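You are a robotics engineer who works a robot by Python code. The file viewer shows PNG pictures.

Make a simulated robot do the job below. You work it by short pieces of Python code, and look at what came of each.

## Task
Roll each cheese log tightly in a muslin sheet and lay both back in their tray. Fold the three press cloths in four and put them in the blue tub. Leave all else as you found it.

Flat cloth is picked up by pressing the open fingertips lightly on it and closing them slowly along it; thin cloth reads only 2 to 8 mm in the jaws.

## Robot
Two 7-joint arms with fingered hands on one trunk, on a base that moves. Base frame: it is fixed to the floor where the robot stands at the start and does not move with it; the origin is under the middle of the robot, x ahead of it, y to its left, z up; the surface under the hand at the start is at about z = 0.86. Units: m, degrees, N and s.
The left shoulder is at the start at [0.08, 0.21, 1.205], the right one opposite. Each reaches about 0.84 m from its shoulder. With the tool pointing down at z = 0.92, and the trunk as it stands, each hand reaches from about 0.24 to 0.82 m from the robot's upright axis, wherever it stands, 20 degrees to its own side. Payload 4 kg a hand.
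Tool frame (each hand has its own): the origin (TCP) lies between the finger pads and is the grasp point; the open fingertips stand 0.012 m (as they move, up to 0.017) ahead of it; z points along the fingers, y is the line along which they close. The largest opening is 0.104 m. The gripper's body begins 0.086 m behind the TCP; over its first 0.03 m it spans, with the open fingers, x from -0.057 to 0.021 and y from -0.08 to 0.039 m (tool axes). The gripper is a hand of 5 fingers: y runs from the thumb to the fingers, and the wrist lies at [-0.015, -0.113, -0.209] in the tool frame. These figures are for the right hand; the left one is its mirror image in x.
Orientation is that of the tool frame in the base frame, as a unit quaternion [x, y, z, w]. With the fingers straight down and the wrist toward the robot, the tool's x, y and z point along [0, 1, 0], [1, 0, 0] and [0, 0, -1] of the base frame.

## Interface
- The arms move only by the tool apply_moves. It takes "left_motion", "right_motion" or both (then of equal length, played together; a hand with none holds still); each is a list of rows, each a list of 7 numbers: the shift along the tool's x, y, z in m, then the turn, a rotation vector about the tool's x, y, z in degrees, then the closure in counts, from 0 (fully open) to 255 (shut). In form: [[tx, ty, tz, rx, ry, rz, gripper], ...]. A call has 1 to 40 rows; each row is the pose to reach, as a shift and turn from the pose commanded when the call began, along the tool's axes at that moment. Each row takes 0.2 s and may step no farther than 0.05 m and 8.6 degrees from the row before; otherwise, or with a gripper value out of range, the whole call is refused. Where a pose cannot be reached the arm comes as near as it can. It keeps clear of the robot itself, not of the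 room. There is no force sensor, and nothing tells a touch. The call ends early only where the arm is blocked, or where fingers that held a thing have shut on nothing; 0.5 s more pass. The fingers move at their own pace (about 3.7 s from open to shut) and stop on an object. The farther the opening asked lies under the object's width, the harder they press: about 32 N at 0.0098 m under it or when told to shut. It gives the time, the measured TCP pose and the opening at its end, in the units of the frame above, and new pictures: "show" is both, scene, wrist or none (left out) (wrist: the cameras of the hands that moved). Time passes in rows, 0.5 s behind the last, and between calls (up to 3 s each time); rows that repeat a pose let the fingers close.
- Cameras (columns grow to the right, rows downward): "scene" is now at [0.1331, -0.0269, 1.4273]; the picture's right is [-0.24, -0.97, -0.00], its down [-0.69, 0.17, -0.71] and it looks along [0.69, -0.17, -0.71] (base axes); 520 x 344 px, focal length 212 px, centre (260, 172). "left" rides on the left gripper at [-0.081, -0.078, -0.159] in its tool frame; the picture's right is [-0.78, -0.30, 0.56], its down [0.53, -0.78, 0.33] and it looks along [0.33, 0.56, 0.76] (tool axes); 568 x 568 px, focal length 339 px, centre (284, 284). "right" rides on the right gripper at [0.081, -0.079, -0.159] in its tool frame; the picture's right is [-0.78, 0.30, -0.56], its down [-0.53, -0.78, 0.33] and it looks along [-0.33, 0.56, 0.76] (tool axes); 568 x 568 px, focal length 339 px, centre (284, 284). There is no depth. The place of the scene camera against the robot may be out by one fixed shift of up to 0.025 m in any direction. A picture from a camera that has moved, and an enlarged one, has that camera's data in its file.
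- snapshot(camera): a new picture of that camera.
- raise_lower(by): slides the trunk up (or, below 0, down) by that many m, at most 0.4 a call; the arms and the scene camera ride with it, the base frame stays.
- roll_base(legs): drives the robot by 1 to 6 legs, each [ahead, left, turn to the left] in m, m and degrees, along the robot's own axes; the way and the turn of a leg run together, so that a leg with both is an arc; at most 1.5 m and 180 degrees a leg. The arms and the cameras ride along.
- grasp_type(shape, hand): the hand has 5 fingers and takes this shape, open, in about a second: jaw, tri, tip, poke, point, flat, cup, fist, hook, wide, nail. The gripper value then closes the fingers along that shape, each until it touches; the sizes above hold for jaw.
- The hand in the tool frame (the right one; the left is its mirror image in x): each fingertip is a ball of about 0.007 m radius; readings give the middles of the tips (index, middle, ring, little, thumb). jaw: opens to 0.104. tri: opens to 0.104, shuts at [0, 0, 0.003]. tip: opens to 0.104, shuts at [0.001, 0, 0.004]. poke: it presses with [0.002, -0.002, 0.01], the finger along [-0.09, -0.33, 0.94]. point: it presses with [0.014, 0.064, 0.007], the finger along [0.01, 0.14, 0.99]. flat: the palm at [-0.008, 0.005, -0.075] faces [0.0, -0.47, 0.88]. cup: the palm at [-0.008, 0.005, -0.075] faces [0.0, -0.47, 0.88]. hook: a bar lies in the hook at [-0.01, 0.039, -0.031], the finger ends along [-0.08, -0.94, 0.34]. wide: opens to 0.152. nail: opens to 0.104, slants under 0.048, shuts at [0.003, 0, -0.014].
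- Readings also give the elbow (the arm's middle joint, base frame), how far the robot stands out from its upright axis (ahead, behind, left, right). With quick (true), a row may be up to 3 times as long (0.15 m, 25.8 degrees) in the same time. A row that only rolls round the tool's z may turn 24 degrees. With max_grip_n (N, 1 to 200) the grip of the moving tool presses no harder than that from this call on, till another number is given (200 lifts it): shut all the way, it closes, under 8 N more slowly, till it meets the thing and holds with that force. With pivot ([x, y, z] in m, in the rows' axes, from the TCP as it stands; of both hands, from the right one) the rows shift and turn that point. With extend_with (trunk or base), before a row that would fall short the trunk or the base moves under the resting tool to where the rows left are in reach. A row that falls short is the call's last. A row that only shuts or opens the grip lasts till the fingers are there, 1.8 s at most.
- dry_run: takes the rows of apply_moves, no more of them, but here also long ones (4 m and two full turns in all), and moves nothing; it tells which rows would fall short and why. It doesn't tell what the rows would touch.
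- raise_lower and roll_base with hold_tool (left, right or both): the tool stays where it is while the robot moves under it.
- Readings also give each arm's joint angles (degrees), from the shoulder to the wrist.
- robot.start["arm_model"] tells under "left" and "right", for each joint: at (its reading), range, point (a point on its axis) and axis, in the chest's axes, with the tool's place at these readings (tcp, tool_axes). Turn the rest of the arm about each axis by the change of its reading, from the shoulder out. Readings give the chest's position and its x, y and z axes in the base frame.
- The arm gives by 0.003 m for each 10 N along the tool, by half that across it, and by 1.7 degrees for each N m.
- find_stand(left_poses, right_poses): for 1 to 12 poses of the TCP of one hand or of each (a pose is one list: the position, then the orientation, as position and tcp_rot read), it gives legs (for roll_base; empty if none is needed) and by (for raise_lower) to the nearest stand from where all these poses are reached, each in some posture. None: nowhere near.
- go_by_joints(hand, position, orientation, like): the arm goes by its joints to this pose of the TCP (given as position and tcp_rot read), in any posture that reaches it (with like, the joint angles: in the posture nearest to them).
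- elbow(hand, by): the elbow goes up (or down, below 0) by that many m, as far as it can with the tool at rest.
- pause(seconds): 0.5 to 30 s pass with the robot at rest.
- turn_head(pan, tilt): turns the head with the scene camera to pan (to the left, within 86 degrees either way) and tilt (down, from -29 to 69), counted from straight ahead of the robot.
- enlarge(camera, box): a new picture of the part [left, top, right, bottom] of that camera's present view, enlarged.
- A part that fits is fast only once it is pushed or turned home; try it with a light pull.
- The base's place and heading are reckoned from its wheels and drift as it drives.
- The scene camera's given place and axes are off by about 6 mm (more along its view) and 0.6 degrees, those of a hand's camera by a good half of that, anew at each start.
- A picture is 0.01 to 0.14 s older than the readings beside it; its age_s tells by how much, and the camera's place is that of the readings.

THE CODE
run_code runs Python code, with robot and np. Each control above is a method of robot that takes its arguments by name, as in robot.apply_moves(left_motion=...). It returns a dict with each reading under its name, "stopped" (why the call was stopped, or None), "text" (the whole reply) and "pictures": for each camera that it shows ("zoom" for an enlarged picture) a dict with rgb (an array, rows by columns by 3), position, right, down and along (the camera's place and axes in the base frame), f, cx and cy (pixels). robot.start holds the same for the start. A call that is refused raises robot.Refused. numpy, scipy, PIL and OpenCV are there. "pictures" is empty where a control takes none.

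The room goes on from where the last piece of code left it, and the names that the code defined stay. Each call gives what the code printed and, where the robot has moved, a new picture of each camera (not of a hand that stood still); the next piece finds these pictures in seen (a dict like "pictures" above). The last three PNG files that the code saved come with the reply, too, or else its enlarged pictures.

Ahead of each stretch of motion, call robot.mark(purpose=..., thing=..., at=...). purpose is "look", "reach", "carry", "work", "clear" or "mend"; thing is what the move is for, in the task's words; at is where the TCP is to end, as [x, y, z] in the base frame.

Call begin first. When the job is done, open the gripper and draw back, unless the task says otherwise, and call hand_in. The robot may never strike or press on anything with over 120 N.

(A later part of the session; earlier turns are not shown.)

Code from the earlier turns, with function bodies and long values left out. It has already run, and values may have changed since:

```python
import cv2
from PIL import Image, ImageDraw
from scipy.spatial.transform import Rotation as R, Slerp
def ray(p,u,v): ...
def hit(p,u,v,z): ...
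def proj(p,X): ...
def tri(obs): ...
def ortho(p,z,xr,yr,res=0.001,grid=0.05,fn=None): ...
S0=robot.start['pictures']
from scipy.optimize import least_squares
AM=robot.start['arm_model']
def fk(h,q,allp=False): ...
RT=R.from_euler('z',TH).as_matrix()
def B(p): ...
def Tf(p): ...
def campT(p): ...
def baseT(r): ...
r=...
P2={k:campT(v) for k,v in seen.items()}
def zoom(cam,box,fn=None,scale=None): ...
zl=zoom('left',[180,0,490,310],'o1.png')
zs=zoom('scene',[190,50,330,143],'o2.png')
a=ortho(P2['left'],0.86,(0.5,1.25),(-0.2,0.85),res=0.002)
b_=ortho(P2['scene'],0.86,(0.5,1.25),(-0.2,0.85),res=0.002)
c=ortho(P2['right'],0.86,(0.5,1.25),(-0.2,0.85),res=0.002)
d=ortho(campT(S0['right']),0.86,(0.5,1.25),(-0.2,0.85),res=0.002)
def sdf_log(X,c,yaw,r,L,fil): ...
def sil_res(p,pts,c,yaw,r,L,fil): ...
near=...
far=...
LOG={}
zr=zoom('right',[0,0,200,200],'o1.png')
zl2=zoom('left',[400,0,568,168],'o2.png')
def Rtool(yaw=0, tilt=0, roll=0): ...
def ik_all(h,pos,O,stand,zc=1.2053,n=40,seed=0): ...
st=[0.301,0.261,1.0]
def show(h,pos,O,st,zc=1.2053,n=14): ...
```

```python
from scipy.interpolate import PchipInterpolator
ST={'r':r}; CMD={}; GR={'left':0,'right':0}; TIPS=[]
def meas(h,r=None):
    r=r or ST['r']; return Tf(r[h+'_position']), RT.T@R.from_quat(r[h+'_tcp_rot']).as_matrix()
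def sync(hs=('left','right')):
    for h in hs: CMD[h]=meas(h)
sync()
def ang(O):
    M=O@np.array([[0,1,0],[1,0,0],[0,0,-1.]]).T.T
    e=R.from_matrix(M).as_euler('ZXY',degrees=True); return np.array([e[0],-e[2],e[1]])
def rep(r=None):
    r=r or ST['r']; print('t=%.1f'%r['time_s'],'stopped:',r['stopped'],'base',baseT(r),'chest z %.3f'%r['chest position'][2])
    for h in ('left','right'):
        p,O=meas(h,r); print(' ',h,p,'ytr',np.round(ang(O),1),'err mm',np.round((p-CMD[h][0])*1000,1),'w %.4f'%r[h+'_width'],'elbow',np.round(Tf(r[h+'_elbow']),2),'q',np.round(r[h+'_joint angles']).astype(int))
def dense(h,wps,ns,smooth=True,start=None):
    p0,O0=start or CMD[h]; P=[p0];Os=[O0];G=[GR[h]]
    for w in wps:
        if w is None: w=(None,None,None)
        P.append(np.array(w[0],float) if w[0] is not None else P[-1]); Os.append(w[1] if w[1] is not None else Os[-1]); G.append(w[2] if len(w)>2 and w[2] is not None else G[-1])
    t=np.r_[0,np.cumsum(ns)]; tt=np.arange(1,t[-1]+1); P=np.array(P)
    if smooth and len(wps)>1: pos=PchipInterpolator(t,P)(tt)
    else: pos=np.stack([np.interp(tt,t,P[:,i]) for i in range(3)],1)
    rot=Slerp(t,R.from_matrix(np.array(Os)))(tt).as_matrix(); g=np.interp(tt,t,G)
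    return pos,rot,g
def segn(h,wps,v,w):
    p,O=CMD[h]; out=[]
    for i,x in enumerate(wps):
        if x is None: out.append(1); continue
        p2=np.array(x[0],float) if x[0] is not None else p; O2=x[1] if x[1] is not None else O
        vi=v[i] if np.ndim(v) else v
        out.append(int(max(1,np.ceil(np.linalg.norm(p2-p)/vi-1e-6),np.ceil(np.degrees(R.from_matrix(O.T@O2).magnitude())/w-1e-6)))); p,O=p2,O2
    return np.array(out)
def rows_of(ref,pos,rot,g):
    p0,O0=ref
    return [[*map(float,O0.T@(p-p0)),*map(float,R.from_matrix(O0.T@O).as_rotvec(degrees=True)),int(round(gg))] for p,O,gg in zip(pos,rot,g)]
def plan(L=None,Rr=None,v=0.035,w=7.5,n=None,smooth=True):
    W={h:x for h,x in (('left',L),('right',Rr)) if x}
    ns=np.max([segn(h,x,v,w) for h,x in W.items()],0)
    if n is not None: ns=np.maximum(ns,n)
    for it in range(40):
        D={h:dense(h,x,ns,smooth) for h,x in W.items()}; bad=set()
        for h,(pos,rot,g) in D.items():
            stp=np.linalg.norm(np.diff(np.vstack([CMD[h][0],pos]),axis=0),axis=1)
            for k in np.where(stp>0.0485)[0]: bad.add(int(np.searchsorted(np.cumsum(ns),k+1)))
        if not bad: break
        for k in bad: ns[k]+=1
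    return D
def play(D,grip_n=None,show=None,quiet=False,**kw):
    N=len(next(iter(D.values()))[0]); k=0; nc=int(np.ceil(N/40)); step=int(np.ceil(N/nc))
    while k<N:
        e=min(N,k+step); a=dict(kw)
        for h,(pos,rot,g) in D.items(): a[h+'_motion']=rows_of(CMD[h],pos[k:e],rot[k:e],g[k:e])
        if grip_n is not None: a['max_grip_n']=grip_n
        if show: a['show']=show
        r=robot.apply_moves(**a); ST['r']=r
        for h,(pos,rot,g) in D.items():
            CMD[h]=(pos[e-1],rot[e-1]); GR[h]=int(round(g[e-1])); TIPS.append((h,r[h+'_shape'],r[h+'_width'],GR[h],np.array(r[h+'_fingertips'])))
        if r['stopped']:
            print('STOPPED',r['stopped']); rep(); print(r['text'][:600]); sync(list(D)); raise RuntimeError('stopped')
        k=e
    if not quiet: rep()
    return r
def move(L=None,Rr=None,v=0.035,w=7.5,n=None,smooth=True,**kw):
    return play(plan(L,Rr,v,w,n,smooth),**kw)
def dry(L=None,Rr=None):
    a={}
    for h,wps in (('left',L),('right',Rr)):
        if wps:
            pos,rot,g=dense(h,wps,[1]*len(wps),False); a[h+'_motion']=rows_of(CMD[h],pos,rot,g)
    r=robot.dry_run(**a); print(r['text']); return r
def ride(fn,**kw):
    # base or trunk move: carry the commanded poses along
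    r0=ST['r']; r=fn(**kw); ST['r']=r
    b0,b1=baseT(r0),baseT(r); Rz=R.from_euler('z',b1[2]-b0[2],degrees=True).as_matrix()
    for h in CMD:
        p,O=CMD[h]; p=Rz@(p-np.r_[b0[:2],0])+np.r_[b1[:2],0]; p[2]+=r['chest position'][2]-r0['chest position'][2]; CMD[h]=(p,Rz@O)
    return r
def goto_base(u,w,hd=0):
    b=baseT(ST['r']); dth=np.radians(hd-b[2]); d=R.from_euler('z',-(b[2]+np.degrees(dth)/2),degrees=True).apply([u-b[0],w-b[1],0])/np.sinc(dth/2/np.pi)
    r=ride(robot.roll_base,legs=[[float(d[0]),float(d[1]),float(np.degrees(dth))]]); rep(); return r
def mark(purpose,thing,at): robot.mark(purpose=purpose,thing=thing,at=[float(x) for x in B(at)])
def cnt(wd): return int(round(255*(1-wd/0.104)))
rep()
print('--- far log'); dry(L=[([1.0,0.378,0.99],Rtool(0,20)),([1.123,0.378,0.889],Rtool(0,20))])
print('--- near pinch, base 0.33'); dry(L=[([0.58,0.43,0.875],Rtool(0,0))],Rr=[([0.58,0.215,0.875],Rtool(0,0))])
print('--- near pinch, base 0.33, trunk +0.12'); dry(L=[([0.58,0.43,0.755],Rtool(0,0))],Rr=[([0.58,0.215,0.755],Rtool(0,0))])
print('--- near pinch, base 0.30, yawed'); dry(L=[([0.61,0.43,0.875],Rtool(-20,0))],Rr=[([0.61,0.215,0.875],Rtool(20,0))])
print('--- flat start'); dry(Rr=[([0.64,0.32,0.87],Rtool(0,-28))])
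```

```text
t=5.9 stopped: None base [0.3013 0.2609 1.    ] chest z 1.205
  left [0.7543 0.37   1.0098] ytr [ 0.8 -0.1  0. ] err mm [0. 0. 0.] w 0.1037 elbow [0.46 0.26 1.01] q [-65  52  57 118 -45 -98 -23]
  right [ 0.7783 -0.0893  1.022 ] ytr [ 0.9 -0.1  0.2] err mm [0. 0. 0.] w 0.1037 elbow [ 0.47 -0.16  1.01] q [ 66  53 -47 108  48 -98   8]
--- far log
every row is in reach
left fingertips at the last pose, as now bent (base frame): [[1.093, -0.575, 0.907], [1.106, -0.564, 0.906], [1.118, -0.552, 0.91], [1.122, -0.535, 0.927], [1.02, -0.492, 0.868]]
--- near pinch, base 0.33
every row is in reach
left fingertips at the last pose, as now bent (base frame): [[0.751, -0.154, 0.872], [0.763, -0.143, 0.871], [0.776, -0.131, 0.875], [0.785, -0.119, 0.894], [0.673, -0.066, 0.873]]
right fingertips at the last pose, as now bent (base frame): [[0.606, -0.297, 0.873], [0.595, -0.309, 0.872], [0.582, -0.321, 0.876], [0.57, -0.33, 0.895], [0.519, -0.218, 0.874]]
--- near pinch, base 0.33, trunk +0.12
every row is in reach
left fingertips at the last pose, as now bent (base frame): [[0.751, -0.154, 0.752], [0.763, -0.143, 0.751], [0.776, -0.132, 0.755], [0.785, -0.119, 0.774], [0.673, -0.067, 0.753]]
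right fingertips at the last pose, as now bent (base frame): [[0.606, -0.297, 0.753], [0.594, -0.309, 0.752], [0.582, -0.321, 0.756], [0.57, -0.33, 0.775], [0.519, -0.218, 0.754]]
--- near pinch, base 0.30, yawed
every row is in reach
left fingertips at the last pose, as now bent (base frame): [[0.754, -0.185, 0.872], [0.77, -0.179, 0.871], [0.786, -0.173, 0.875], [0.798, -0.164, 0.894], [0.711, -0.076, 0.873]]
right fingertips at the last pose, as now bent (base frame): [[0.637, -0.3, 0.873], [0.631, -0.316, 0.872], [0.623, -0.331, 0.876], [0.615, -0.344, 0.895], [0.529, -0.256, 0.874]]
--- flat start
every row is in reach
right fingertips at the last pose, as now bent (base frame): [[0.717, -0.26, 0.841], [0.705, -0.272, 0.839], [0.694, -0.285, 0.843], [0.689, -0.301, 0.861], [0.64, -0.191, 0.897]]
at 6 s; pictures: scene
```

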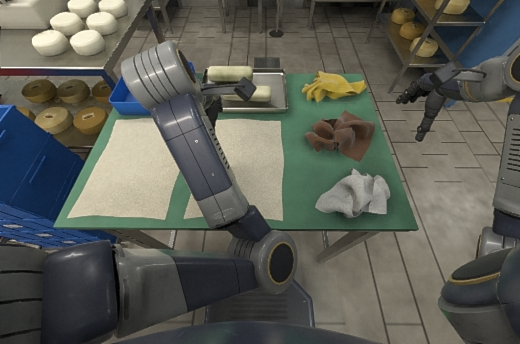

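```python
O=Rtool(0,20); tgt=np.array([1.123,0.374,0.890])
mark('reach','the far cheese log',tgt)
r=move(L=[([0.95,0.372,1.005],Rtool(0,12),35),(tgt-0.075*O[:,2]+[0,0,0.003],O,62)],v=0.04)
print(r['left_fingertips'])
```

```text
t=8.8 stopped: None base [0.3012 0.2609 1.    ] chest z 1.206
  left [1.0973 0.3749 0.9635] ytr [-0.  19.8  0.1] err mm [-0.   0.9  0. ] w 0.0806 elbow [0.62 0.35 1.08] q [-25  69  51  39 -39 -38 -10]
  right [ 0.7783 -0.0893  1.022 ] ytr [ 0.9 -0.1  0.2] err mm [0. 0. 0.] w 0.1037 elbow [ 0.47 -0.16  1.01] q [ 66  53 -47 108  48 -98   8]
[[-0.0061, 0.0469, 0.0038], [0.0105, 0.0473, 0.0041], [0.0275, 0.0468, -0.0001], [0.0426, 0.0477, -0.0143], [0.0002, -0.047, 0.0027]]
at 9 s; pictures: scene, left
```

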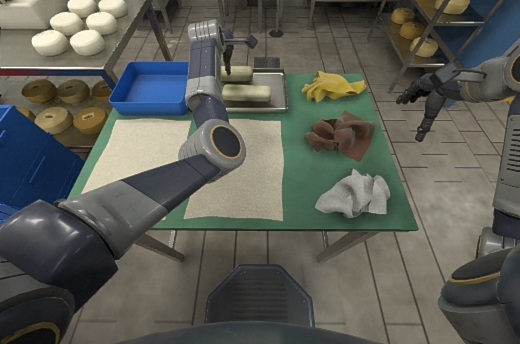

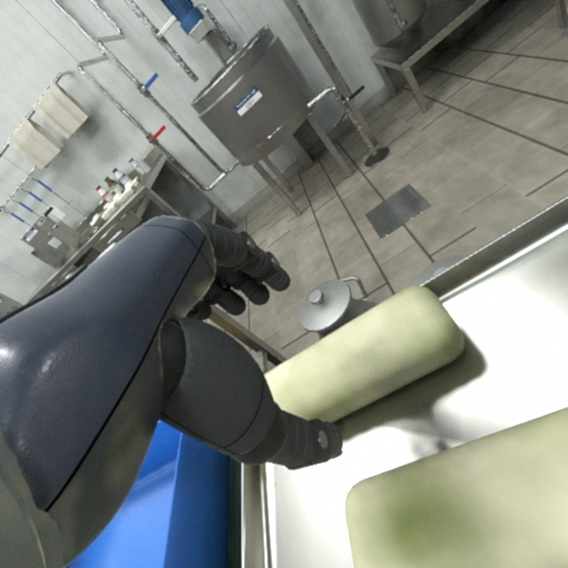

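```python
P3={k:campT(v) for k,v in seen.items()}
far2=[(280,363),(320,340),(360,317),(400,293),(415,286),(432,293),(449,314),(464,340),(458,356),(430,373),(390,395),(345,418)]
near2=[(346,505),(356,484),(380,473),(440,453),(500,431),(560,410),(350,540)]
def fitlog(obs,x0,fixz=None):
    def f(x):
        c=np.array([x[0],x[1],x[6]]); o=[sil_res(p,pts,c,x[2],x[3],x[4],x[5]) for p,pts in obs]
        return np.concatenate(o+([[ (x[6]-x[3]-fixz)*3]] if fixz else []))
    s=least_squares(f,x0,x_scale=0.01); print(s.x,'yaw',np.degrees(s.x[2]),'bottom',s.x[6]-s.x[3],'res',np.abs(s.fun).max()); return s.x
for fz in (None,0.863):
    LOG['far']=fitlog([(zl,far),(P3['left'],far2)],[1.123,0.378,0,0.027,0.168,0.014,0.89],fz)
    LOG['near']=fitlog([(zl,near),(P3['left'],near2)],[1.017,0.31,-0.03,0.027,0.168,0.014,0.89],fz)
print('far rim',hit(P3['left'],568,197,0.885),hit(P3['left'],425,283,0.885),'floor edge',hit(P3['left'],568,224,0.863))
zs=zoom('scene',[60,50,300,230],'o1.png')
```

```text
[1.119  0.3773 0.0084 0.0268 0.1658 0.015  0.8918] yaw 0.4829804881068823 bottom 0.8650377436526105 res 0.0020194232559521894
[ 1.0146  0.3098 -0.0363  0.0278  0.1663  0.0175  0.8926] yaw -2.078706874798913 bottom 0.8648138355220482 res 0.0026597367497770575
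[1.1207 0.3776 0.0055 0.0271 0.1665 0.0151 0.8902] yaw 0.31559144691228247 bottom 0.8631718696430783 res 0.0026067456132510547
[ 1.0158  0.3099 -0.0324  0.0279  0.1673  0.0179  0.8912] yaw -1.8538343632800778 bottom 0.8632350794137903 res 0.002410544995782221
far rim [1.1607 0.193  0.885 ] [1.1594 0.2958 0.885 ] floor edge [1.16   0.1973 0.863 ]
at 9 s; pictures: o1.png
```

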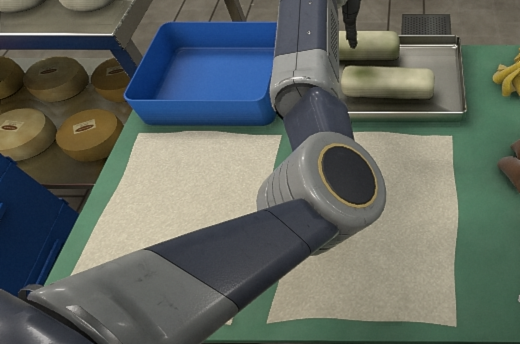

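```python
O=Rtool(0,20); c=np.array([1.120,0.3735,0.891]); tgt=c-0.001*O[:,2]
mark('reach','the far cheese log',tgt)
r=move(L=[(tgt-0.02*O[:,2],O,62),(tgt,O,66),(tgt,O,255)],n=[2,2,1],v=0.03,grip_n=8)
print(r['left_fingertips'])
```

```text
t=12.8 stopped: None base [0.3012 0.2609 1.    ] chest z 1.206
  left [1.1192 0.3744 0.8915] ytr [-0.2 19.6  0.2] err mm [-0.4  0.9 -0.4] w 0.0537 elbow [0.64 0.39 1.09] q [-15  69  47  17 -48 -24   5]
  right [ 0.7786 -0.0892  1.0218] ytr [ 0.8 -0.2  0.2] err mm [ 0.4  0.1 -0.2] w 0.1037 elbow [ 0.47 -0.16  1.01] q [ 66  53 -47 108  48 -98   8]
[[-0.0056, 0.0393, 0.004], [0.0109, 0.039, 0.0041], [0.0268, 0.0376, -0.0001], [0.0418, 0.0376, -0.0119], [0.0003, -0.028, 0.0029]]
at 13 s; pictures: scene, left
```

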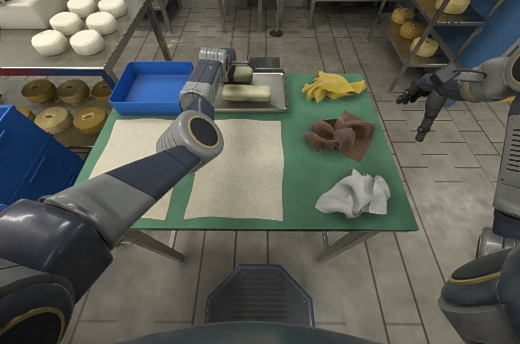

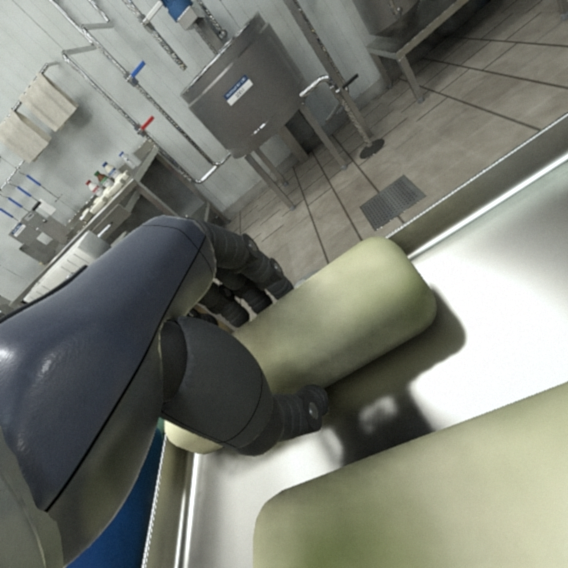

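```python
Or=Rtool(-2,15); cn=np.array([1.016,0.314,0.891]); 
mark('carry','the far cheese log to the left muslin sheet',[0.72,0.622,0.93])
r=move(L=[([1.105,0.374,0.965],Rtool(0,20),255),([0.92,0.47,0.99],Rtool(0,14),255),([0.72,0.622,0.935],Rtool(0,5),255)],
       Rr=[([0.79,-0.07,1.022],Rtool(0,0),5),([0.88,0.08,1.02],Rtool(0,7),30),(cn-0.075*Or[:,2],Or,60)],v=0.03,n=[4,7,9],grip_n=8)
print(r['left_fingertips'])
```

```text
STOPPED stopped in row 3 (left hand): the held thing left the tool; the commanded pose is now the measured one
t=13.6 stopped: stopped in row 3 (left hand): the held thing left the tool; the commanded pose is now the measured one base [0.3012 0.2609 1.    ] chest z 1.205
  left [1.1117 0.375  0.9496] ytr [-0.2 19.8  0.1] err mm [ 391.7 -247.    14.6] w 0.0360 elbow [0.63 0.36 1.09] q [-21  70  51  31 -42 -34  -6]
  right [ 0.784  -0.0798  1.0221] ytr [ 0.5 -0.2  0.2] err mm [-212.6 -394.4   58.7] w 0.0949 elbow [ 0.47 -0.16  1.01] q [ 64  53 -47 108  47 -98  10]
time_s: 13.6
left_position: [1.0485, -0.5264, 0.9496]
left_tcp_rot: [0.912, 0.373, 0.066, 0.159]
left_width: 0.036
left_shape: jaw
left_fingertips: [[-0.0064, 0.0276, 0.0038], [0.0108, 0.0302, 0.004], [0.0265, 0.0318, -0.0002], [0.0429, 0.0342, -0.0122], [0.0, -0.0175, 0.0028]]
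left_joint angles: [-21.2, 70.3, 51.2, 30.8, -42.3, -33.9, -6.0]
left_elbow: [0.6999, -0.196, 1.093]
right_position: [0.4948, -0.6134, 1.0221]
right_tcp_rot: [0.923, 0.384, 0.001, -0.002]
right_width: 0.0949
right_shape: jaw
right_fingertips: [[0.0066, 0.0577, 0.0023], [-0.0113, 0.0583, 0.0044], [-0.0279, 0.0577, 0.0002
Traceback (most recent call last):
  File "code14", line 4, in <module>
    r=move(L=[([1.105,0.374,0.965],Rtool(0,20),255),([0.92,0.47,0.99],Rtool(0,14),255),([0.72,0.622,0.935],Rtool(0,5),255)],
  File "code10", line 65, in move
    return play(plan(L,Rr,v,w,n,smooth),**kw)
  File "code10", line 60, in play
    print('STOPPED',r['stopped']); rep(); print(r['text'][:600]); sync(list(D)); raise RuntimeError('stopped')
                                                                                 ^^^^^^^^^^^^^^^^^^^^^^^^^^^^^
RuntimeError: stopped
at 14 s; pictures: scene, right, left
```

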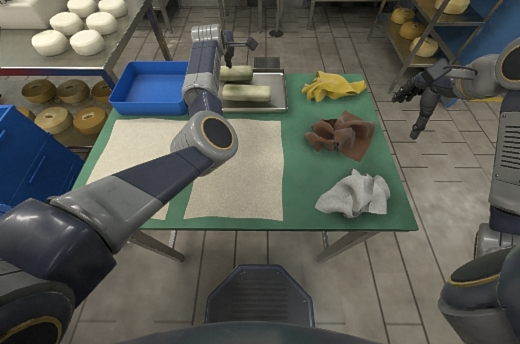

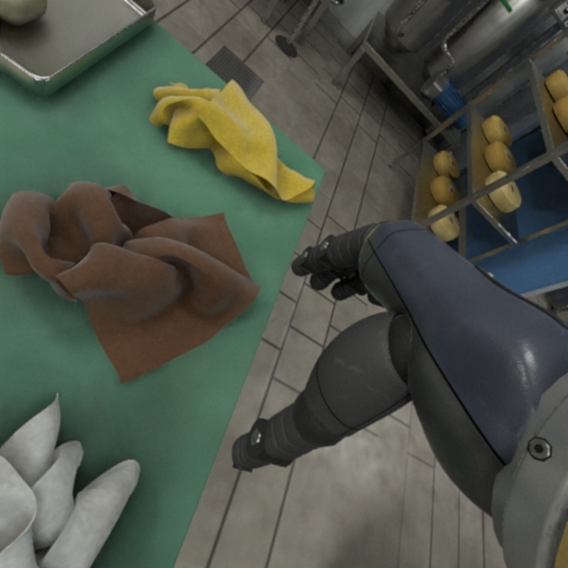

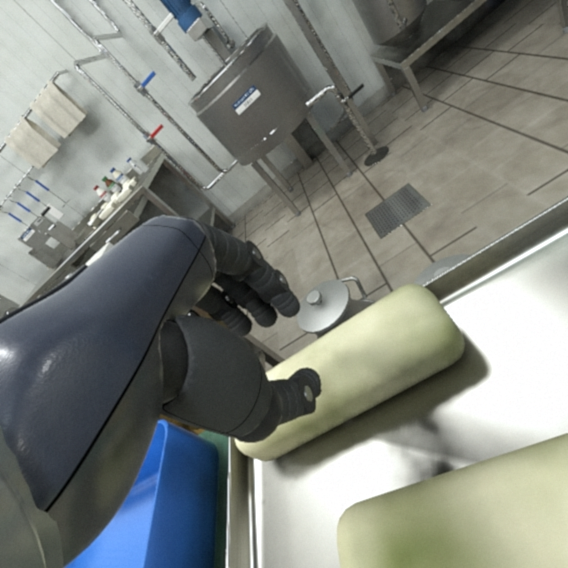

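```python
P4={k:campT(v) for k,v in seen.items()}
def edges(p,pts,rad=4):
    return pts
far3=[(285,360),(330,334),(370,309),(398,290),(413,284),(432,292),(450,315),(464,340),(458,356),(430,373),(380,400),(320,434),(268,459),(250,455),(237,440)]
near3=[(337,530),(345,510),(375,497),(440,476),(500,456),(560,436),(340,560)]
for fz in (None,0.863):
    x=fitlog([(zl,far),(P3['left'],far2),(P4['left'],far3)],[1.123,0.378,0,0.027,0.168,0.014,0.89],fz)
    x=fitlog([(zl,near),(P3['left'],near2),(P4['left'],near3)],[1.017,0.31,-0.03,0.027,0.168,0.014,0.89],fz)
x=fitlog([(P4['left'],far3)],[1.123,0.378,0,0.027,0.168,0.014,0.89],0.863)
im=cv2.resize(P4['left']['rgb'],None,fx=2,fy=2,interpolation=cv2.INTER_CUBIC)
p,O=meas('left')
for t in ST['r']['left_fingertips']:
    X=p+O@np.array(t); uv=proj(P4['left'],X); d=(X-P4['left']['position'])@P4['left']['along']
    cv2.circle(im,tuple(int(a) for a in uv*2),int(2*0.007*339/d),(255,0,0),1)
for u,v in far3+near3: cv2.circle(im,(2*u,2*v),2,(0,0,255),-1)
Image.fromarray(im[400:,300:]).save('o1.png')
```

```text
[1.1225 0.3779 0.019  0.027  0.1669 0.0152 0.8895] yaw 1.0874550002304266 bottom 0.8625521811035767 res 0.0031100195208411223
[ 1.015   0.3096 -0.0375  0.0278  0.1657  0.0167  0.8923] yaw -2.1457525923983485 bottom 0.8644866692016746 res 0.0023481800951253816
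[1.1223 0.3778 0.0189 0.0269 0.1667 0.0151 0.8899] yaw 1.0850548891392726 bottom 0.8629462266183208 res 0.0030961540366790923
[ 1.0157  0.3097 -0.0344  0.0279  0.1665  0.017   0.8911] yaw -1.9737223752859734 bottom 0.863260222475284 res 0.002181595410785074
[1.1239 0.3777 0.0428 0.0266 0.1664 0.0144 0.8896] yaw 2.453683412494251 bottom 0.8630017339864177 res 0.0012773606446652326
at 14 s; pictures: o1.png
```

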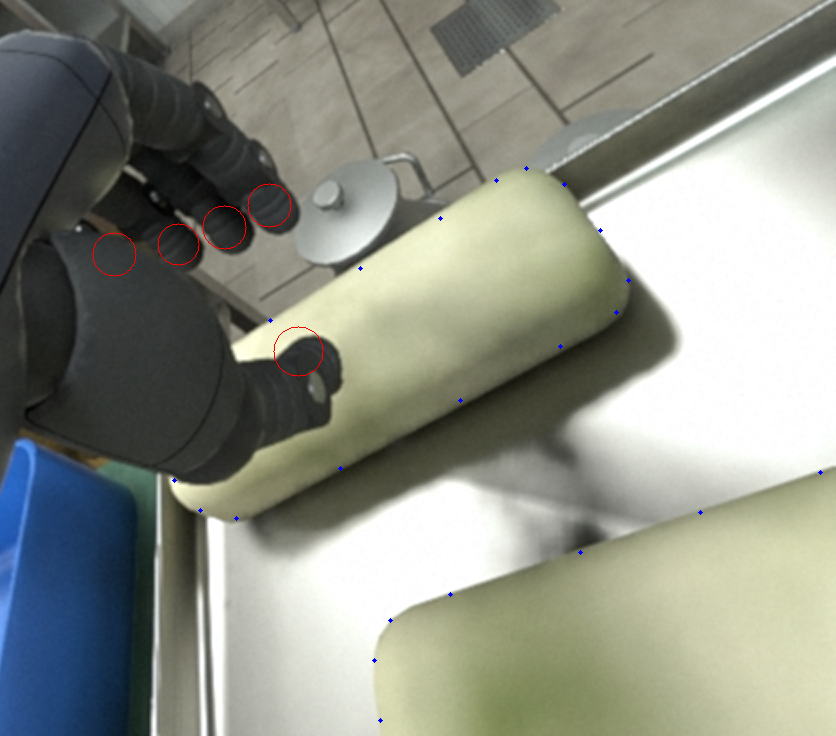

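```python
GR['left']=165; GR['right']=22
O=Rtool(-2,1); tgt=np.array([1.017,0.305,0.880])
mark('reach','the near cheese log',tgt)
r=move(L=[([1.06,0.335,0.965],Rtool(-1,10),100),(tgt+[0,0,0.062],O,78),(tgt,O,78)],n=[4,4,5],v=0.03,grip_n=12)
print(r['left_fingertips'])
r=move(L=[(tgt,O,255)],grip_n=12)
print(r['left_fingertips'])
```

```text
t=17.6 stopped: None base [0.3012 0.2609 1.    ] chest z 1.206
  left [1.0171 0.3046 0.879 ] ytr [-2.   1.1 -0.1] err mm [ 0.1 -0.4 -1. ] w 0.0738 elbow [0.6  0.32 1.07] q [-32  65  52  38 -46 -53  -1]
  right [ 0.784  -0.0794  1.0222] ytr [ 0.5 -0.2  0.2] err mm [-0.1  0.4  0.1] w 0.0962 elbow [ 0.47 -0.16  1.01] q [ 64  53 -47 108  47 -98  10]
[[-0.0059, 0.0432, 0.0034], [0.011, 0.0433, 0.0038], [0.0276, 0.0428, -0.0006], [0.042, 0.0438, -0.0127], [-0.0003, -0.044, 0.0033]]
t=19.5 stopped: None base [0.3012 0.2609 0.9   ] chest z 1.206
  left [1.0174 0.3047 0.8782] ytr [-2.1  1.1 -0.1] err mm [ 0.4 -0.3 -1.8] w 0.0471 elbow [0.6  0.32 1.07] q [-32  65  52  38 -46 -53  -1]
  right [ 0.7842 -0.0795  1.0221] ytr [ 0.5 -0.2  0.2] err mm [0.1 0.3 0. ] w 0.0962 elbow [ 0.47 -0.16  1.01] q [ 64  53 -47 108  47 -98  10]
[[-0.0061, 0.0316, 0.004], [0.0105, 0.0301, 0.0052], [0.028, 0.0312, 0.0002], [0.0421, 0.0418, -0.0121], [-0.0004, -0.0337, 0.0029]]
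at 20 s; pictures: scene, left
```

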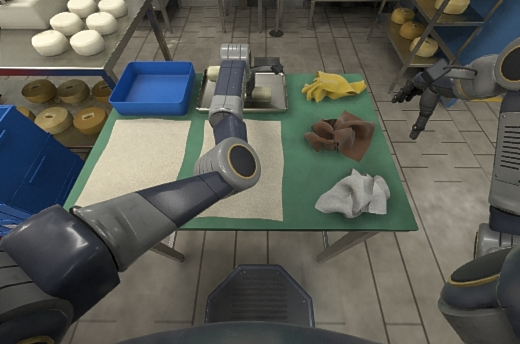

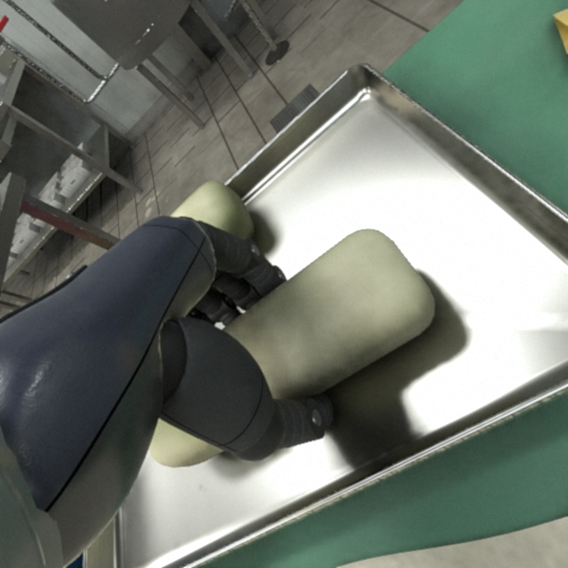

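```python
mark('carry','the near cheese log to the right muslin sheet',[0.72,0.316,0.88])
r=move(L=[([1.017,0.305,0.892],Rtool(-2,1),255),([1.005,0.306,0.935],Rtool(-2,1),255),([0.88,0.312,0.945],Rtool(-1,0),255),([0.725,0.316,0.92],Rtool(0,0),255)],n=[3,3,5,7],v=0.03,grip_n=12)
print(r['left_fingertips'])
```

```text
t=23.7 stopped: None base [0.3012 0.2609 1.    ] chest z 1.206
  left [0.7251 0.3149 0.9192] ytr [ 0.1  0.3 -0.1] err mm [ 0.1 -1.1 -0.8] w 0.0461 elbow [0.37 0.31 0.95] q [-88  33  69 116 -37 -86  -1]
  right [ 0.784  -0.0793  1.0224] ytr [ 0.5 -0.2  0.2] err mm [-0.1  0.5  0.3] w 0.0962 elbow [ 0.47 -0.16  1.01] q [ 64  53 -47 108  47 -98  10]
[[-0.0056, 0.0297, 0.0037], [0.0105, 0.0301, 0.0052], [0.0269, 0.031, 0.0001], [0.0422, 0.0361, -0.0118], [-0.0006, -0.0336, 0.0028]]
at 24 s; pictures: scene, left
```

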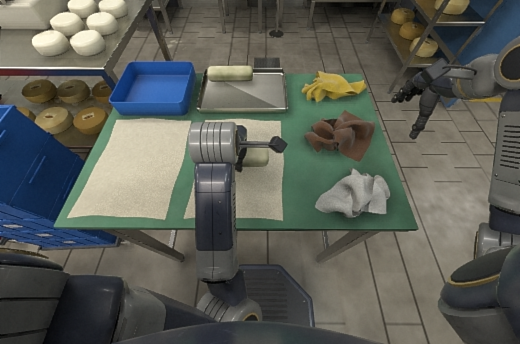

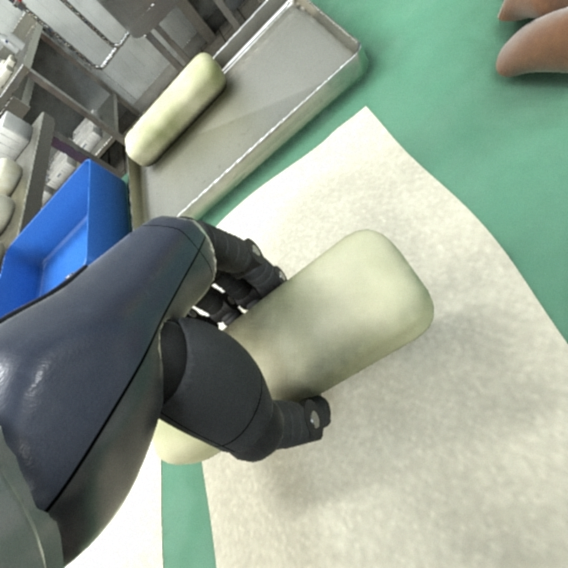

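```python
P5={k:campT(v) for k,v in seen.items()}
def gridzoom(cam,box,fn,step=50,marks=None):
    p=zoom(cam,box); im=cv2.resize(p['rgb'],None,fx=2,fy=2,interpolation=cv2.INTER_CUBIC)
    if marks is not None:
        for X in marks:
            uv=proj(p,X)*2; cv2.drawMarker(im,(int(uv[0]),int(uv[1])),(255,0,0),cv2.MARKER_CROSS,9,1)
    q=dict(p); q['rgb']=im
    for k in ('f','cx','cy'): q[k]=p[k]*2
    Image.fromarray(im).save(fn); return q
def tipsW(h):
    p,O=meas(h); return [p+O@np.array(t) for t in ST['r'][h+'_fingertips']]
for nm,(u,v) in dict(Rfar=(366,106),trayrim=(364,46)).items(): print(nm,hit(P5['left'],u,v,0.861 if nm=='Rfar' else 0.885))
print('R right edge',hit(P5['left'],568,345,0.861),hit(P5['left'],474,211,0.861),'left edge',hit(P5['left'],216,568,0.861),'L right edge',hit(P5['left'],162,568,0.861))
pr=P4['right']
pts={'tabFR':hit(pr,325,173,0.86),'brown1':hit(pr,122,382,0.862),'brown2':hit(pr,225,213,0.862),'brown3':hit(pr,261,288,0.862)}
print(pts)
za=gridzoom('scene',[260,50,450,176],'o1.png',marks=tipsW('right')+list(pts.values())+[[0.9134,0.1926,0.861],[0.9517,0.1712,0.8843],[1.1599,0.1742,0.886]])
zb=gridzoom('scene',[50,50,320,235],'o2.png',marks=[[0.9134,0.1926,0.861],[0.9098,0.499,0.861]])
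```

```text
Rfar [0.9155 0.193  0.861 ]
trayrim [0.9492 0.1678 0.885 ]
R right edge [0.6756 0.1961 0.861 ] [0.7677 0.1865 0.861 ] left edge [0.6388 0.4508 0.861 ] L right edge [0.65   0.5055 0.861 ]
{'tabFR': array([ 1.1656, -0.1313,  0.86  ]), 'brown1': array([ 0.7584, -0.0303,  0.862 ]), 'brown2': array([ 0.9732, -0.0303,  0.862 ]), 'brown3': array([ 0.9134, -0.1095,  0.862 ])}
at 26 s; pictures: o1.png, o2.png
```

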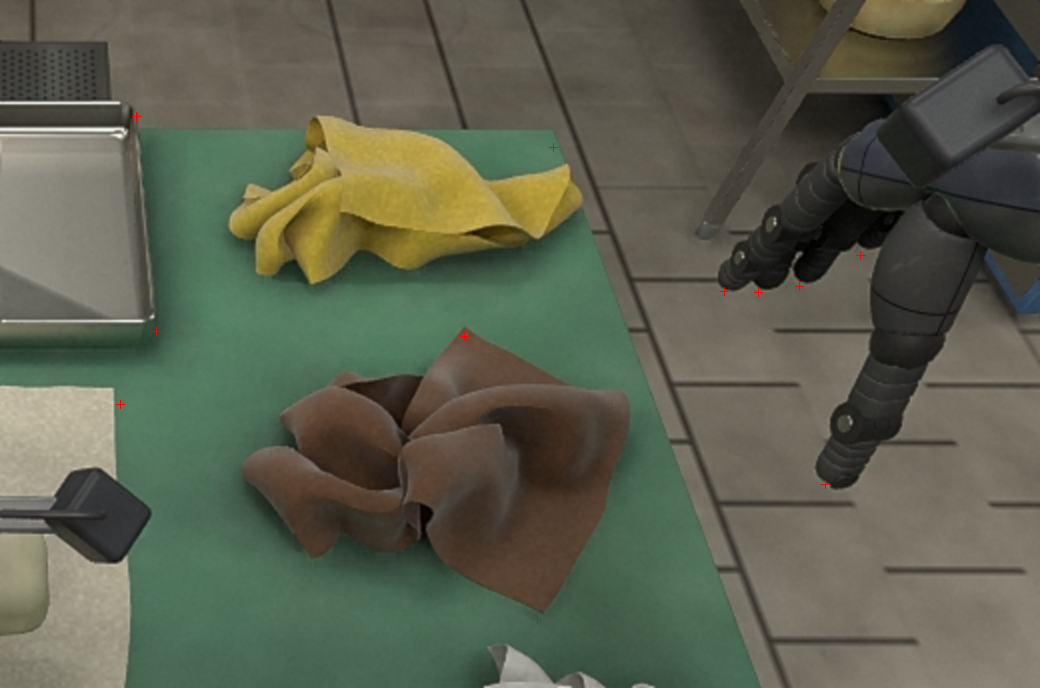

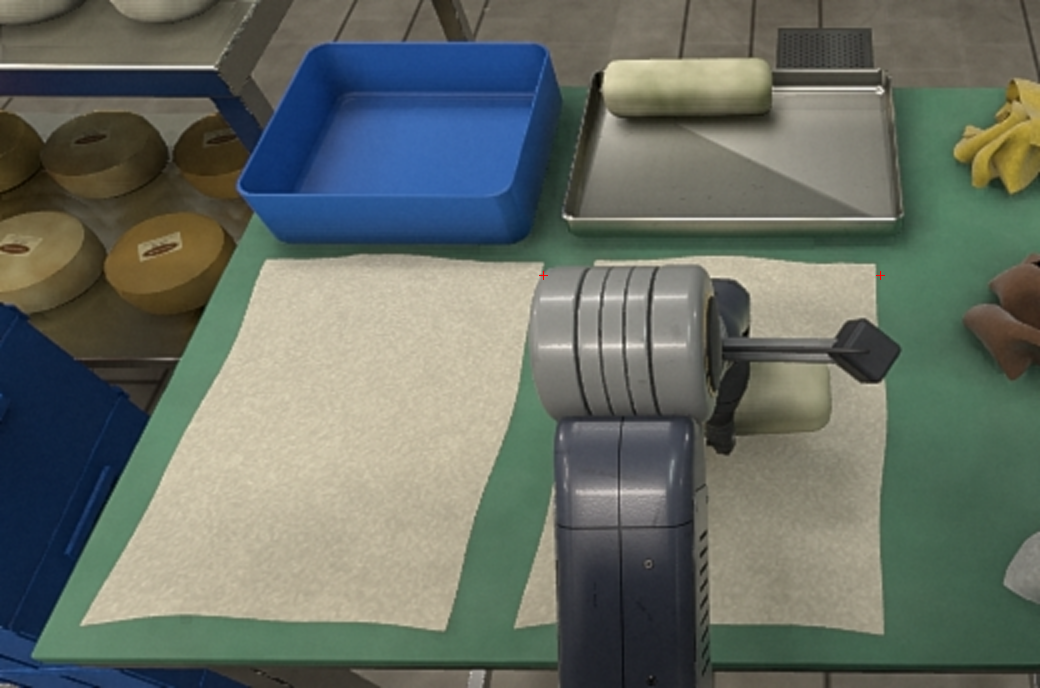

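```python
SC={'x':np.zeros(6)}
def corr(p,x=None):
    x=SC['x'] if x is None else x
    q=dict(p); A=np.stack([p['right'],p['down'],p['along']],1); A2=A@R.from_rotvec(x[3:]).as_matrix()
    q['right'],q['down'],q['along']=A2.T
    q['position']=p['position']+R.from_euler('z',baseT(ST['r'])[2],degrees=True).apply(x[:3]); return q
tr=tipsW('right'); tl=tipsW('left')
CAL=[(za,tr[0],(733,275)),(za,tr[4],(836,468)),(za,tr[1],(768,273)),(za,tr[2],(808,268)),(za,pts['tabFR'],(553,130)),
 (za,[0.9505,0.1695,0.885],(152,318)),(za,[1.16,0.174,0.885],(127,102)),(za,[0.9145,0.1928,0.861],(113,388)),
 (zb,[0.9098,0.499,0.861],(543,263)),(zb,[0.9142,0.4496,0.861],(595,262)),(zb,tl[4],(720,443))]
def fcal(x):
    o=[(proj(corr(p,x),X)-uv)/p['f']*1000 for p,X,uv in CAL]
    return np.r_[np.concatenate(o)/3,x[:3]/0.015,x[3:]/0.008]
s=least_squares(fcal,np.zeros(6),x_scale=0.01); print(s.x,np.round(s.fun*3,1)); SC['x']=s.x
zbc=corr(zb)
for nm,uv in dict(Lnl=(82,626),Lnr=(446,631),Lnm=(220,615),Lfl=(265,260),Lfr=(543,263),Lfm=(400,253),Lml=(160,470),Lmr=(486,480),Rnl=(514,628),Rnr=(884,634),Rnm=(750,623),Rmr=(887,420),tabNL=(33,658),tabN=(900,664),tubb1=(290,243),tubb2=(520,243)).items(): print(nm,hit(zbc,*uv,0.861))
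for z in (0.92,0.925,0.93,0.935): print(z,[hit(zbc,*uv,z)[:2] for uv in [(238,190),(510,196),(548,43),(318,43)]])
```

```text
[-0.0008 -0.0022 -0.0107 -0.0016  0.0015 -0.0023] [-2.1 -2.3 -2.3 -1.3 -2.4  0.3 -0.8 -0.7  2.8  2.2  4.4 -1.2  6.9 -0.7  3.8  0.1 -7.4  1.8 -2.8 -0.8  3.   3.6 -0.2 -0.4 -2.1 -0.6  0.6 -0.9]
Lnl [0.5734 0.7527 0.861 ]
Lnr [0.5736 0.5015 0.861 ]
Lnm [0.5826 0.6608 0.861 ]
Lfl [0.9112 0.745  0.861 ]
Lfr [0.9115 0.4941 0.861 ]
Lfm [0.9215 0.6257 0.861 ]
Lml [0.6958 0.7499 0.861 ]
Lmr [0.6909 0.4987 0.861 ]
Rnl [0.5764 0.4552 0.861 ]
Rnr [0.576  0.2007 0.861 ]
Rnm [0.5824 0.293  0.861 ]
Rmr [0.7494 0.1916 0.861 ]
tabNL [0.551  0.7755 0.861 ]
tabN [0.5556 0.1908 0.861 ]
tubb1 [0.9322 0.7294 0.861 ]
tubb2 [0.9355 0.5194 0.861 ]
0.92 [array([0.935 , 0.7416]), array([0.9314, 0.509 ]), array([1.1437, 0.5134]), array([1.14  , 0.7385])]
0.925 [array([0.9295, 0.7365]), array([0.9259, 0.5063]), array([1.136 , 0.5107]), array([1.1323, 0.7334])]
0.93 [array([0.9239, 0.7314]), array([0.9205, 0.5037]), array([1.1283, 0.508 ]), array([1.1247, 0.7283])]
0.935 [array([0.9184, 0.7263]), array([0.915, 0.501]), array([1.1205, 0.5053]), array([1.117 , 0.7233])]
at 26 s; pictures: none, as the robot has not moved
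```

```python
O=Rtool(0,0); tgt=np.array([0.730,0.318,0.878])
mark('carry','the near cheese log onto the right muslin sheet',tgt)
r=move(L=[(tgt+[0,0,0.01],O,255),(tgt,O,255)],n=[2,3],grip_n=12)
mark('clear','the near cheese log',tgt+[0.03,0,0.08])
r=move(L=[(tgt,O,72)],grip_n=12)
O2=Rtool(1,20); 
mark('reach','the far cheese log',[1.115,0.373,0.897])
r=move(L=[(tgt+[0.002,0,0.06],O,72),([0.90,0.345,0.975],Rtool(0,10),65),([1.098,0.373,0.955],O2,60)],n=[3,5,7])
```

```text
t=27.6 stopped: None base [0.3012 0.2609 1.    ] chest z 1.205
  left [0.7301 0.3169 0.8776] ytr [-0.   0.1 -0. ] err mm [ 0.1 -1.1 -0.4] w 0.0464 elbow [0.35 0.34 0.94] q [-92  27  75 113 -32 -80   3]
  right [ 0.784  -0.0793  1.0222] ytr [ 0.5 -0.2  0.2] err mm [-0.   0.4  0.1] w 0.0962 elbow [ 0.47 -0.16  1.01] q [ 64  53 -47 108  47 -98  10]
t=28.9 stopped: None base [0.3012 0.2609 1.    ] chest z 1.205
  left [0.7301 0.3171 0.8772] ytr [-0.   0.1 -0. ] err mm [ 0.1 -0.9 -0.8] w 0.0757 elbow [0.35 0.34 0.94] q [-92  27  75 113 -32 -80   3]
  right [ 0.784  -0.0794  1.0221] ytr [ 0.5 -0.2  0.3] err mm [-0.1  0.4  0. ] w 0.0962 elbow [ 0.47 -0.16  1.01] q [ 64  53 -47 108  47 -98  10]
t=32.5 stopped: None base [0.3012 0.2609 1.    ] chest z 1.205
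  left [1.0983 0.3725 0.9547] ytr [ 1.2 19.9  0.3] err mm [ 0.3 -0.5 -0.3] w 0.0796 elbow [0.62 0.35 1.08] q [-25  68  50  38 -41 -37  -5]
  right [ 0.7836 -0.0796  1.0224] ytr [ 0.5 -0.2  0.3] err mm [-0.4  0.1  0.3] w 0.0962 elbow [ 0.47 -0.16  1.01] q [ 64  53 -47 108  47 -98  10]
at 33 s; pictures: scene, left
```

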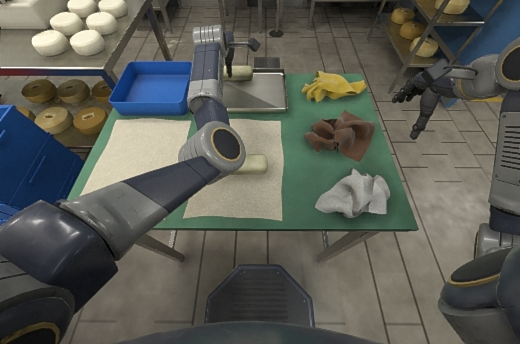

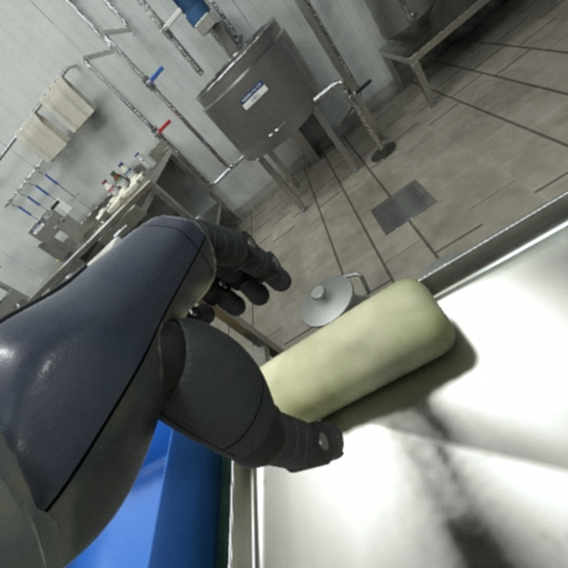

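```python
mark('reach','the far cheese log',[1.048,0.373,0.880])
r=move(L=[([1.1204,0.373,0.893],Rtool(1,20),60),([1.09,0.373,0.888],Rtool(1,13),60),([1.045,0.373,0.880],Rtool(0,2),62),([1.050,0.373,0.880],Rtool(0,2),80),(None,None,255)],n=[4,4,6,2,1],grip_n=12)
print(r['left_fingertips'])
```

```text
t=37.5 stopped: None base [0.3012 0.2609 1.    ] chest z 1.205
  left [1.0502 0.3723 0.8788] ytr [0.3 2.  0. ] err mm [ 0.2 -0.7 -1.2] w 0.0491 elbow [0.63 0.36 1.08] q [-22  68  53  30 -46 -49  -3]
  right [ 0.784  -0.0793  1.0222] ytr [ 0.5 -0.2  0.2] err mm [-0.   0.4  0.1] w 0.0962 elbow [ 0.47 -0.16  1.01] q [ 64  53 -47 108  47 -98  10]
[[-0.0062, 0.0327, 0.004], [0.0117, 0.0315, 0.0039], [0.0275, 0.033, 0.0], [0.0415, 0.0417, -0.0119], [-0.0012, -0.0317, 0.0026]]
at 38 s; pictures: scene, left
```

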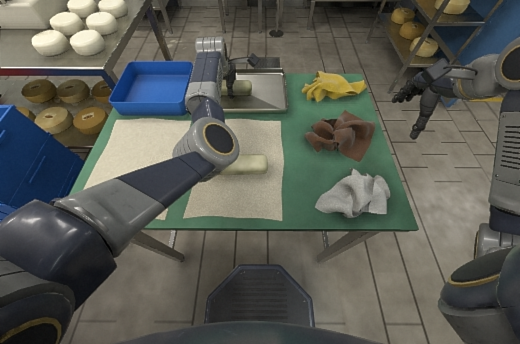

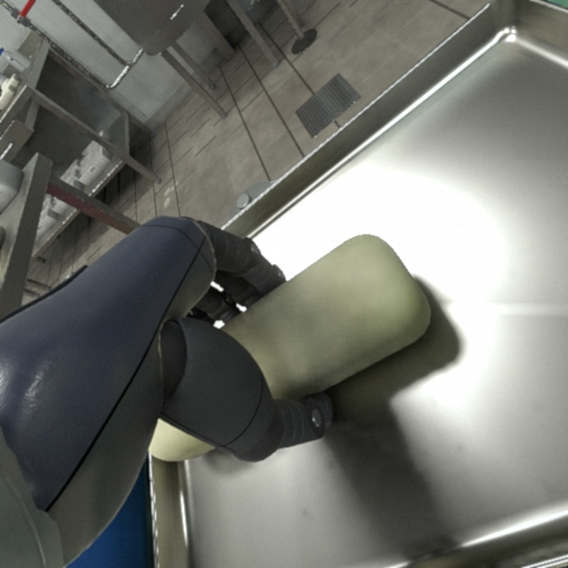

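```python
O=Rtool(0,1); tgt=np.array([0.728,0.620,0.878])
mark('carry','the second cheese log onto the left muslin sheet',tgt)
r=move(L=[([1.05,0.373,0.892],Rtool(0,2),255),([1.035,0.374,0.938],Rtool(0,2),255),([0.87,0.44,0.955],O,255),([0.745,0.60,0.925],O,255),(tgt+[0,0,0.012],O,255),(tgt,O,255)],n=[3,3,6,7,3,3],v=0.03,grip_n=12)
mark('clear','the second cheese log',tgt+[0,0,0.07])
r=move(L=[(tgt,O,72)],grip_n=12)
r=move(L=[(tgt+[0,0,0.07],O,72)],n=[3])
```

```text
t=43.5 stopped: None base [0.3012 0.2609 1.    ] chest z 1.205
  left [0.7276 0.6191 0.8773] ytr [0.2 1.  0.2] err mm [-0.4 -0.9 -0.7] w 0.0485 elbow [0.53 0.37 0.97] q [-29  38  84 111  -5 -94 -63]
  right [ 0.784  -0.0788  1.0224] ytr [ 0.5 -0.2  0.2] err mm [-0.   1.   0.3] w 0.0962 elbow [ 0.47 -0.16  1.01] q [ 64  53 -47 108  47 -98  10]
t=44.8 stopped: None base [0.3012 0.2609 0.9   ] chest z 1.205
  left [0.7276 0.6189 0.8769] ytr [0.2 1.  0.2] err mm [-0.4 -1.1 -1.1] w 0.0758 elbow [0.53 0.37 0.97] q [-29  38  84 111  -5 -94 -63]
  right [ 0.7838 -0.0791  1.0223] ytr [ 0.5 -0.2  0.2] err mm [-0.2  0.6  0.2] w 0.0962 elbow [ 0.47 -0.16  1.01] q [ 64  53 -47 108  47 -98  10]
t=46.0 stopped: None base [0.3012 0.2609 1.    ] chest z 1.205
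  left [0.7271 0.6192 0.9466] ytr [0.2 1.  0.3] err mm [-0.9 -0.8 -1.4] w 0.0760 elbow [0.57 0.38 0.99] q [ -20   46   72  115  -14 -106  -62]
  right [ 0.7839 -0.0791  1.0224] ytr [ 0.5 -0.2  0.2] err mm [-0.1  0.7  0.3] w 0.0962 elbow [ 0.47 -0.16  1.01] q [ 64  53 -47 108  47 -98  10]
at 46 s; pictures: scene, left
```

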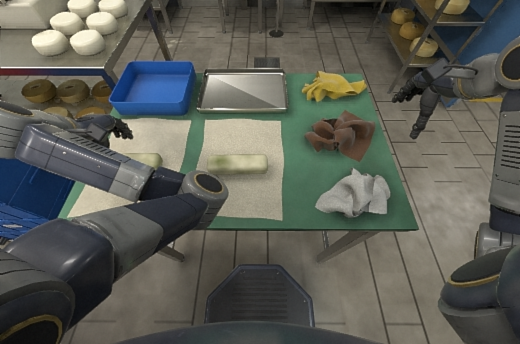

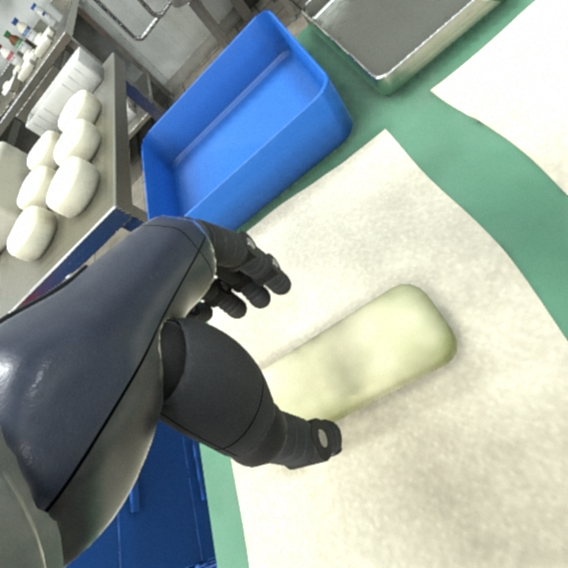

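```python
def scene(box,fn=None,marks=None):
    p=corr(zoom('scene',box)); im=cv2.resize(p['rgb'],None,fx=2,fy=2,interpolation=cv2.INTER_CUBIC)
    q=dict(p); 
    for k in ('f','cx','cy'): q[k]=p[k]*2
    if marks is not None:
        for X in marks:
            uv=proj(q,X); cv2.drawMarker(im,(int(uv[0]),int(uv[1])),(255,0,0),cv2.MARKER_CROSS,9,1)
    q['rgb']=im
    if fn: Image.fromarray(im).save(fn)
    return q
z1=scene([150,105,330,225],'o1.png',marks=[[0.729,0.323+s*0.083,0.889] for s in(-1,1)]+[[0.576,0.2007,0.861]])
st=baseT(ST['r'])
def show(h,pos,O,st=None,zc=None,n=16):
    st=baseT(ST['r']) if st is None else st; zc=zc or ST['r']['chest position'][2]
    s=ik_all(h,pos,O,st,zc,n); s.sort(key=lambda a:a[1][1])
    print(h,pos,len(s)); 
    for i in sorted(set(np.linspace(0,len(s)-1,4).astype(int))) if s else []: print('   ',np.round(s[i][0]),np.round(s[i][1],2))
show('left',[0.595,0.42,0.872],Rtool(-85,0))
show('right',[0.595,0.235,0.872],Rtool(85,0))
show('left',[0.77,0.41,0.92],Rtool(-85,0))
show('right',[0.77,0.245,0.92],Rtool(85,0))
show('left',[0.595,0.72,0.872],Rtool(-80,0))
show('right',[0.595,0.535,0.872],Rtool(85,0))
show('left',[0.77,0.71,0.92],Rtool(-80,0))
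show('right',[0.77,0.545,0.92],Rtool(85,0))
```

```text
left [0.595, 0.42, 0.872] 13
    [ -49.   76.  115.  120.  -54. -112. -162.] [0.56 0.24 1.14]
    [ -90.   -9.  100.  120.   51. -115.  -70.] [0.36 0.51 0.91]
    [ -90.   -9.   99.  120.   52. -115.  -70.] [0.36 0.52 0.91]
    [-88. -33.  84. 120.  69. -94. -57.] [0.35 0.64 0.95]
right [0.595, 0.235, 0.872] 7
    [  56.   57. -107.  121.   64.  -59.  -18.] [ 0.51 -0.16  1.05]
    [ 67.  18. -93. 121.  47. -92. -40.] [ 0.4  -0.04  0.92]
    [   8.    1.  -24.  121.   35. -103.  -53.] [0.37 0.05 0.91]
    [  83.  -26.  -84.  121.   12. -114.  -79.] [0.34 0.18 0.94]
left [0.77, 0.41, 0.92] 11
    [ -38.   80.   95.   86.  -53. -111. -132.] [0.6  0.28 1.15]
    [ -35.   91.  107.   86.  -68. -100. -138.] [0.61 0.29 1.22]
    [  12.   36.   -9.   86.   47. -114.  -68.] [0.53 0.51 0.95]
    [  23.   38.  -24.   86.   56. -109.  -63.] [0.53 0.55 0.96]
right [0.77, 0.245, 0.92] 13
    [ 34.  72. -87.  87.  94. -61. -37.] [ 0.61 -0.12  1.11]
    [ 32.  61. -74.  87.  82. -73. -38.] [ 0.59 -0.1   1.06]
    [ 22.  45. -49.  87.  64. -89. -43.] [ 0.57 -0.03  0.99]
    [ -32.   40.   33.   87.   18. -114.  -71.] [0.53 0.16 0.96]
left [0.595, 0.72, 0.872] 13
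    [ 29. 101. 133.  79.  68.  88.   3.] [0.63 0.61 1.27]
    [ -86.  -48.  119.   79.   80. -114. -100.] [0.34 0.69 1.  ]
    [ -85.  -50.  116.   79.   82. -112. -100.] [0.33 0.69 1.  ]
    [ -80.  -65.   95.   79.  100.  -97. -100.] [0.31 0.74 1.07]
right [0.595, 0.535, 0.872] 10
    [-19.  58. -76.  77.  51. -58.   8.] [0.63 0.12 1.04]
    [-22.  52. -65.  77.  45. -64.   3.] [0.6  0.13 1.01]
    [-26.  47. -56.  77.  40. -67.  -2.] [0.58 0.13 0.99]
    [  98.  -40. -143.   77.   -1.  -81.  -39.] [0.39 0.23 0.97]
left [0.77, 0.71, 0.92] 10
    [  16.   81.   89.   49.  -61. -115. -143.] [0.66 0.54 1.16]
    [  52.   60.  -27.   49.   61. -115.  -99.] [0.52 0.68 1.04]
    [  54.   60.  -32.   49.   66. -113.  -98.] [0.51 0.69 1.04]
    [  54.   61.  -33.   49.   67. -113.  -98.] [0.51 0.69 1.04]
right [0.77, 0.545, 0.92] 8
    [-22.  81. -89.  40. 100. -50. -28.] [0.66 0.15 1.16]
    [-23.  76. -74.  40.  85. -55. -27.] [0.65 0.16 1.13]
    [-26.  70. -55.  40.  68. -62. -29.] [0.64 0.17 1.09]
    [-63.  77.  77.  40. -38. -71. -67.] [0.49 0.32 1.13]
at 48 s; pictures: o1.png
```

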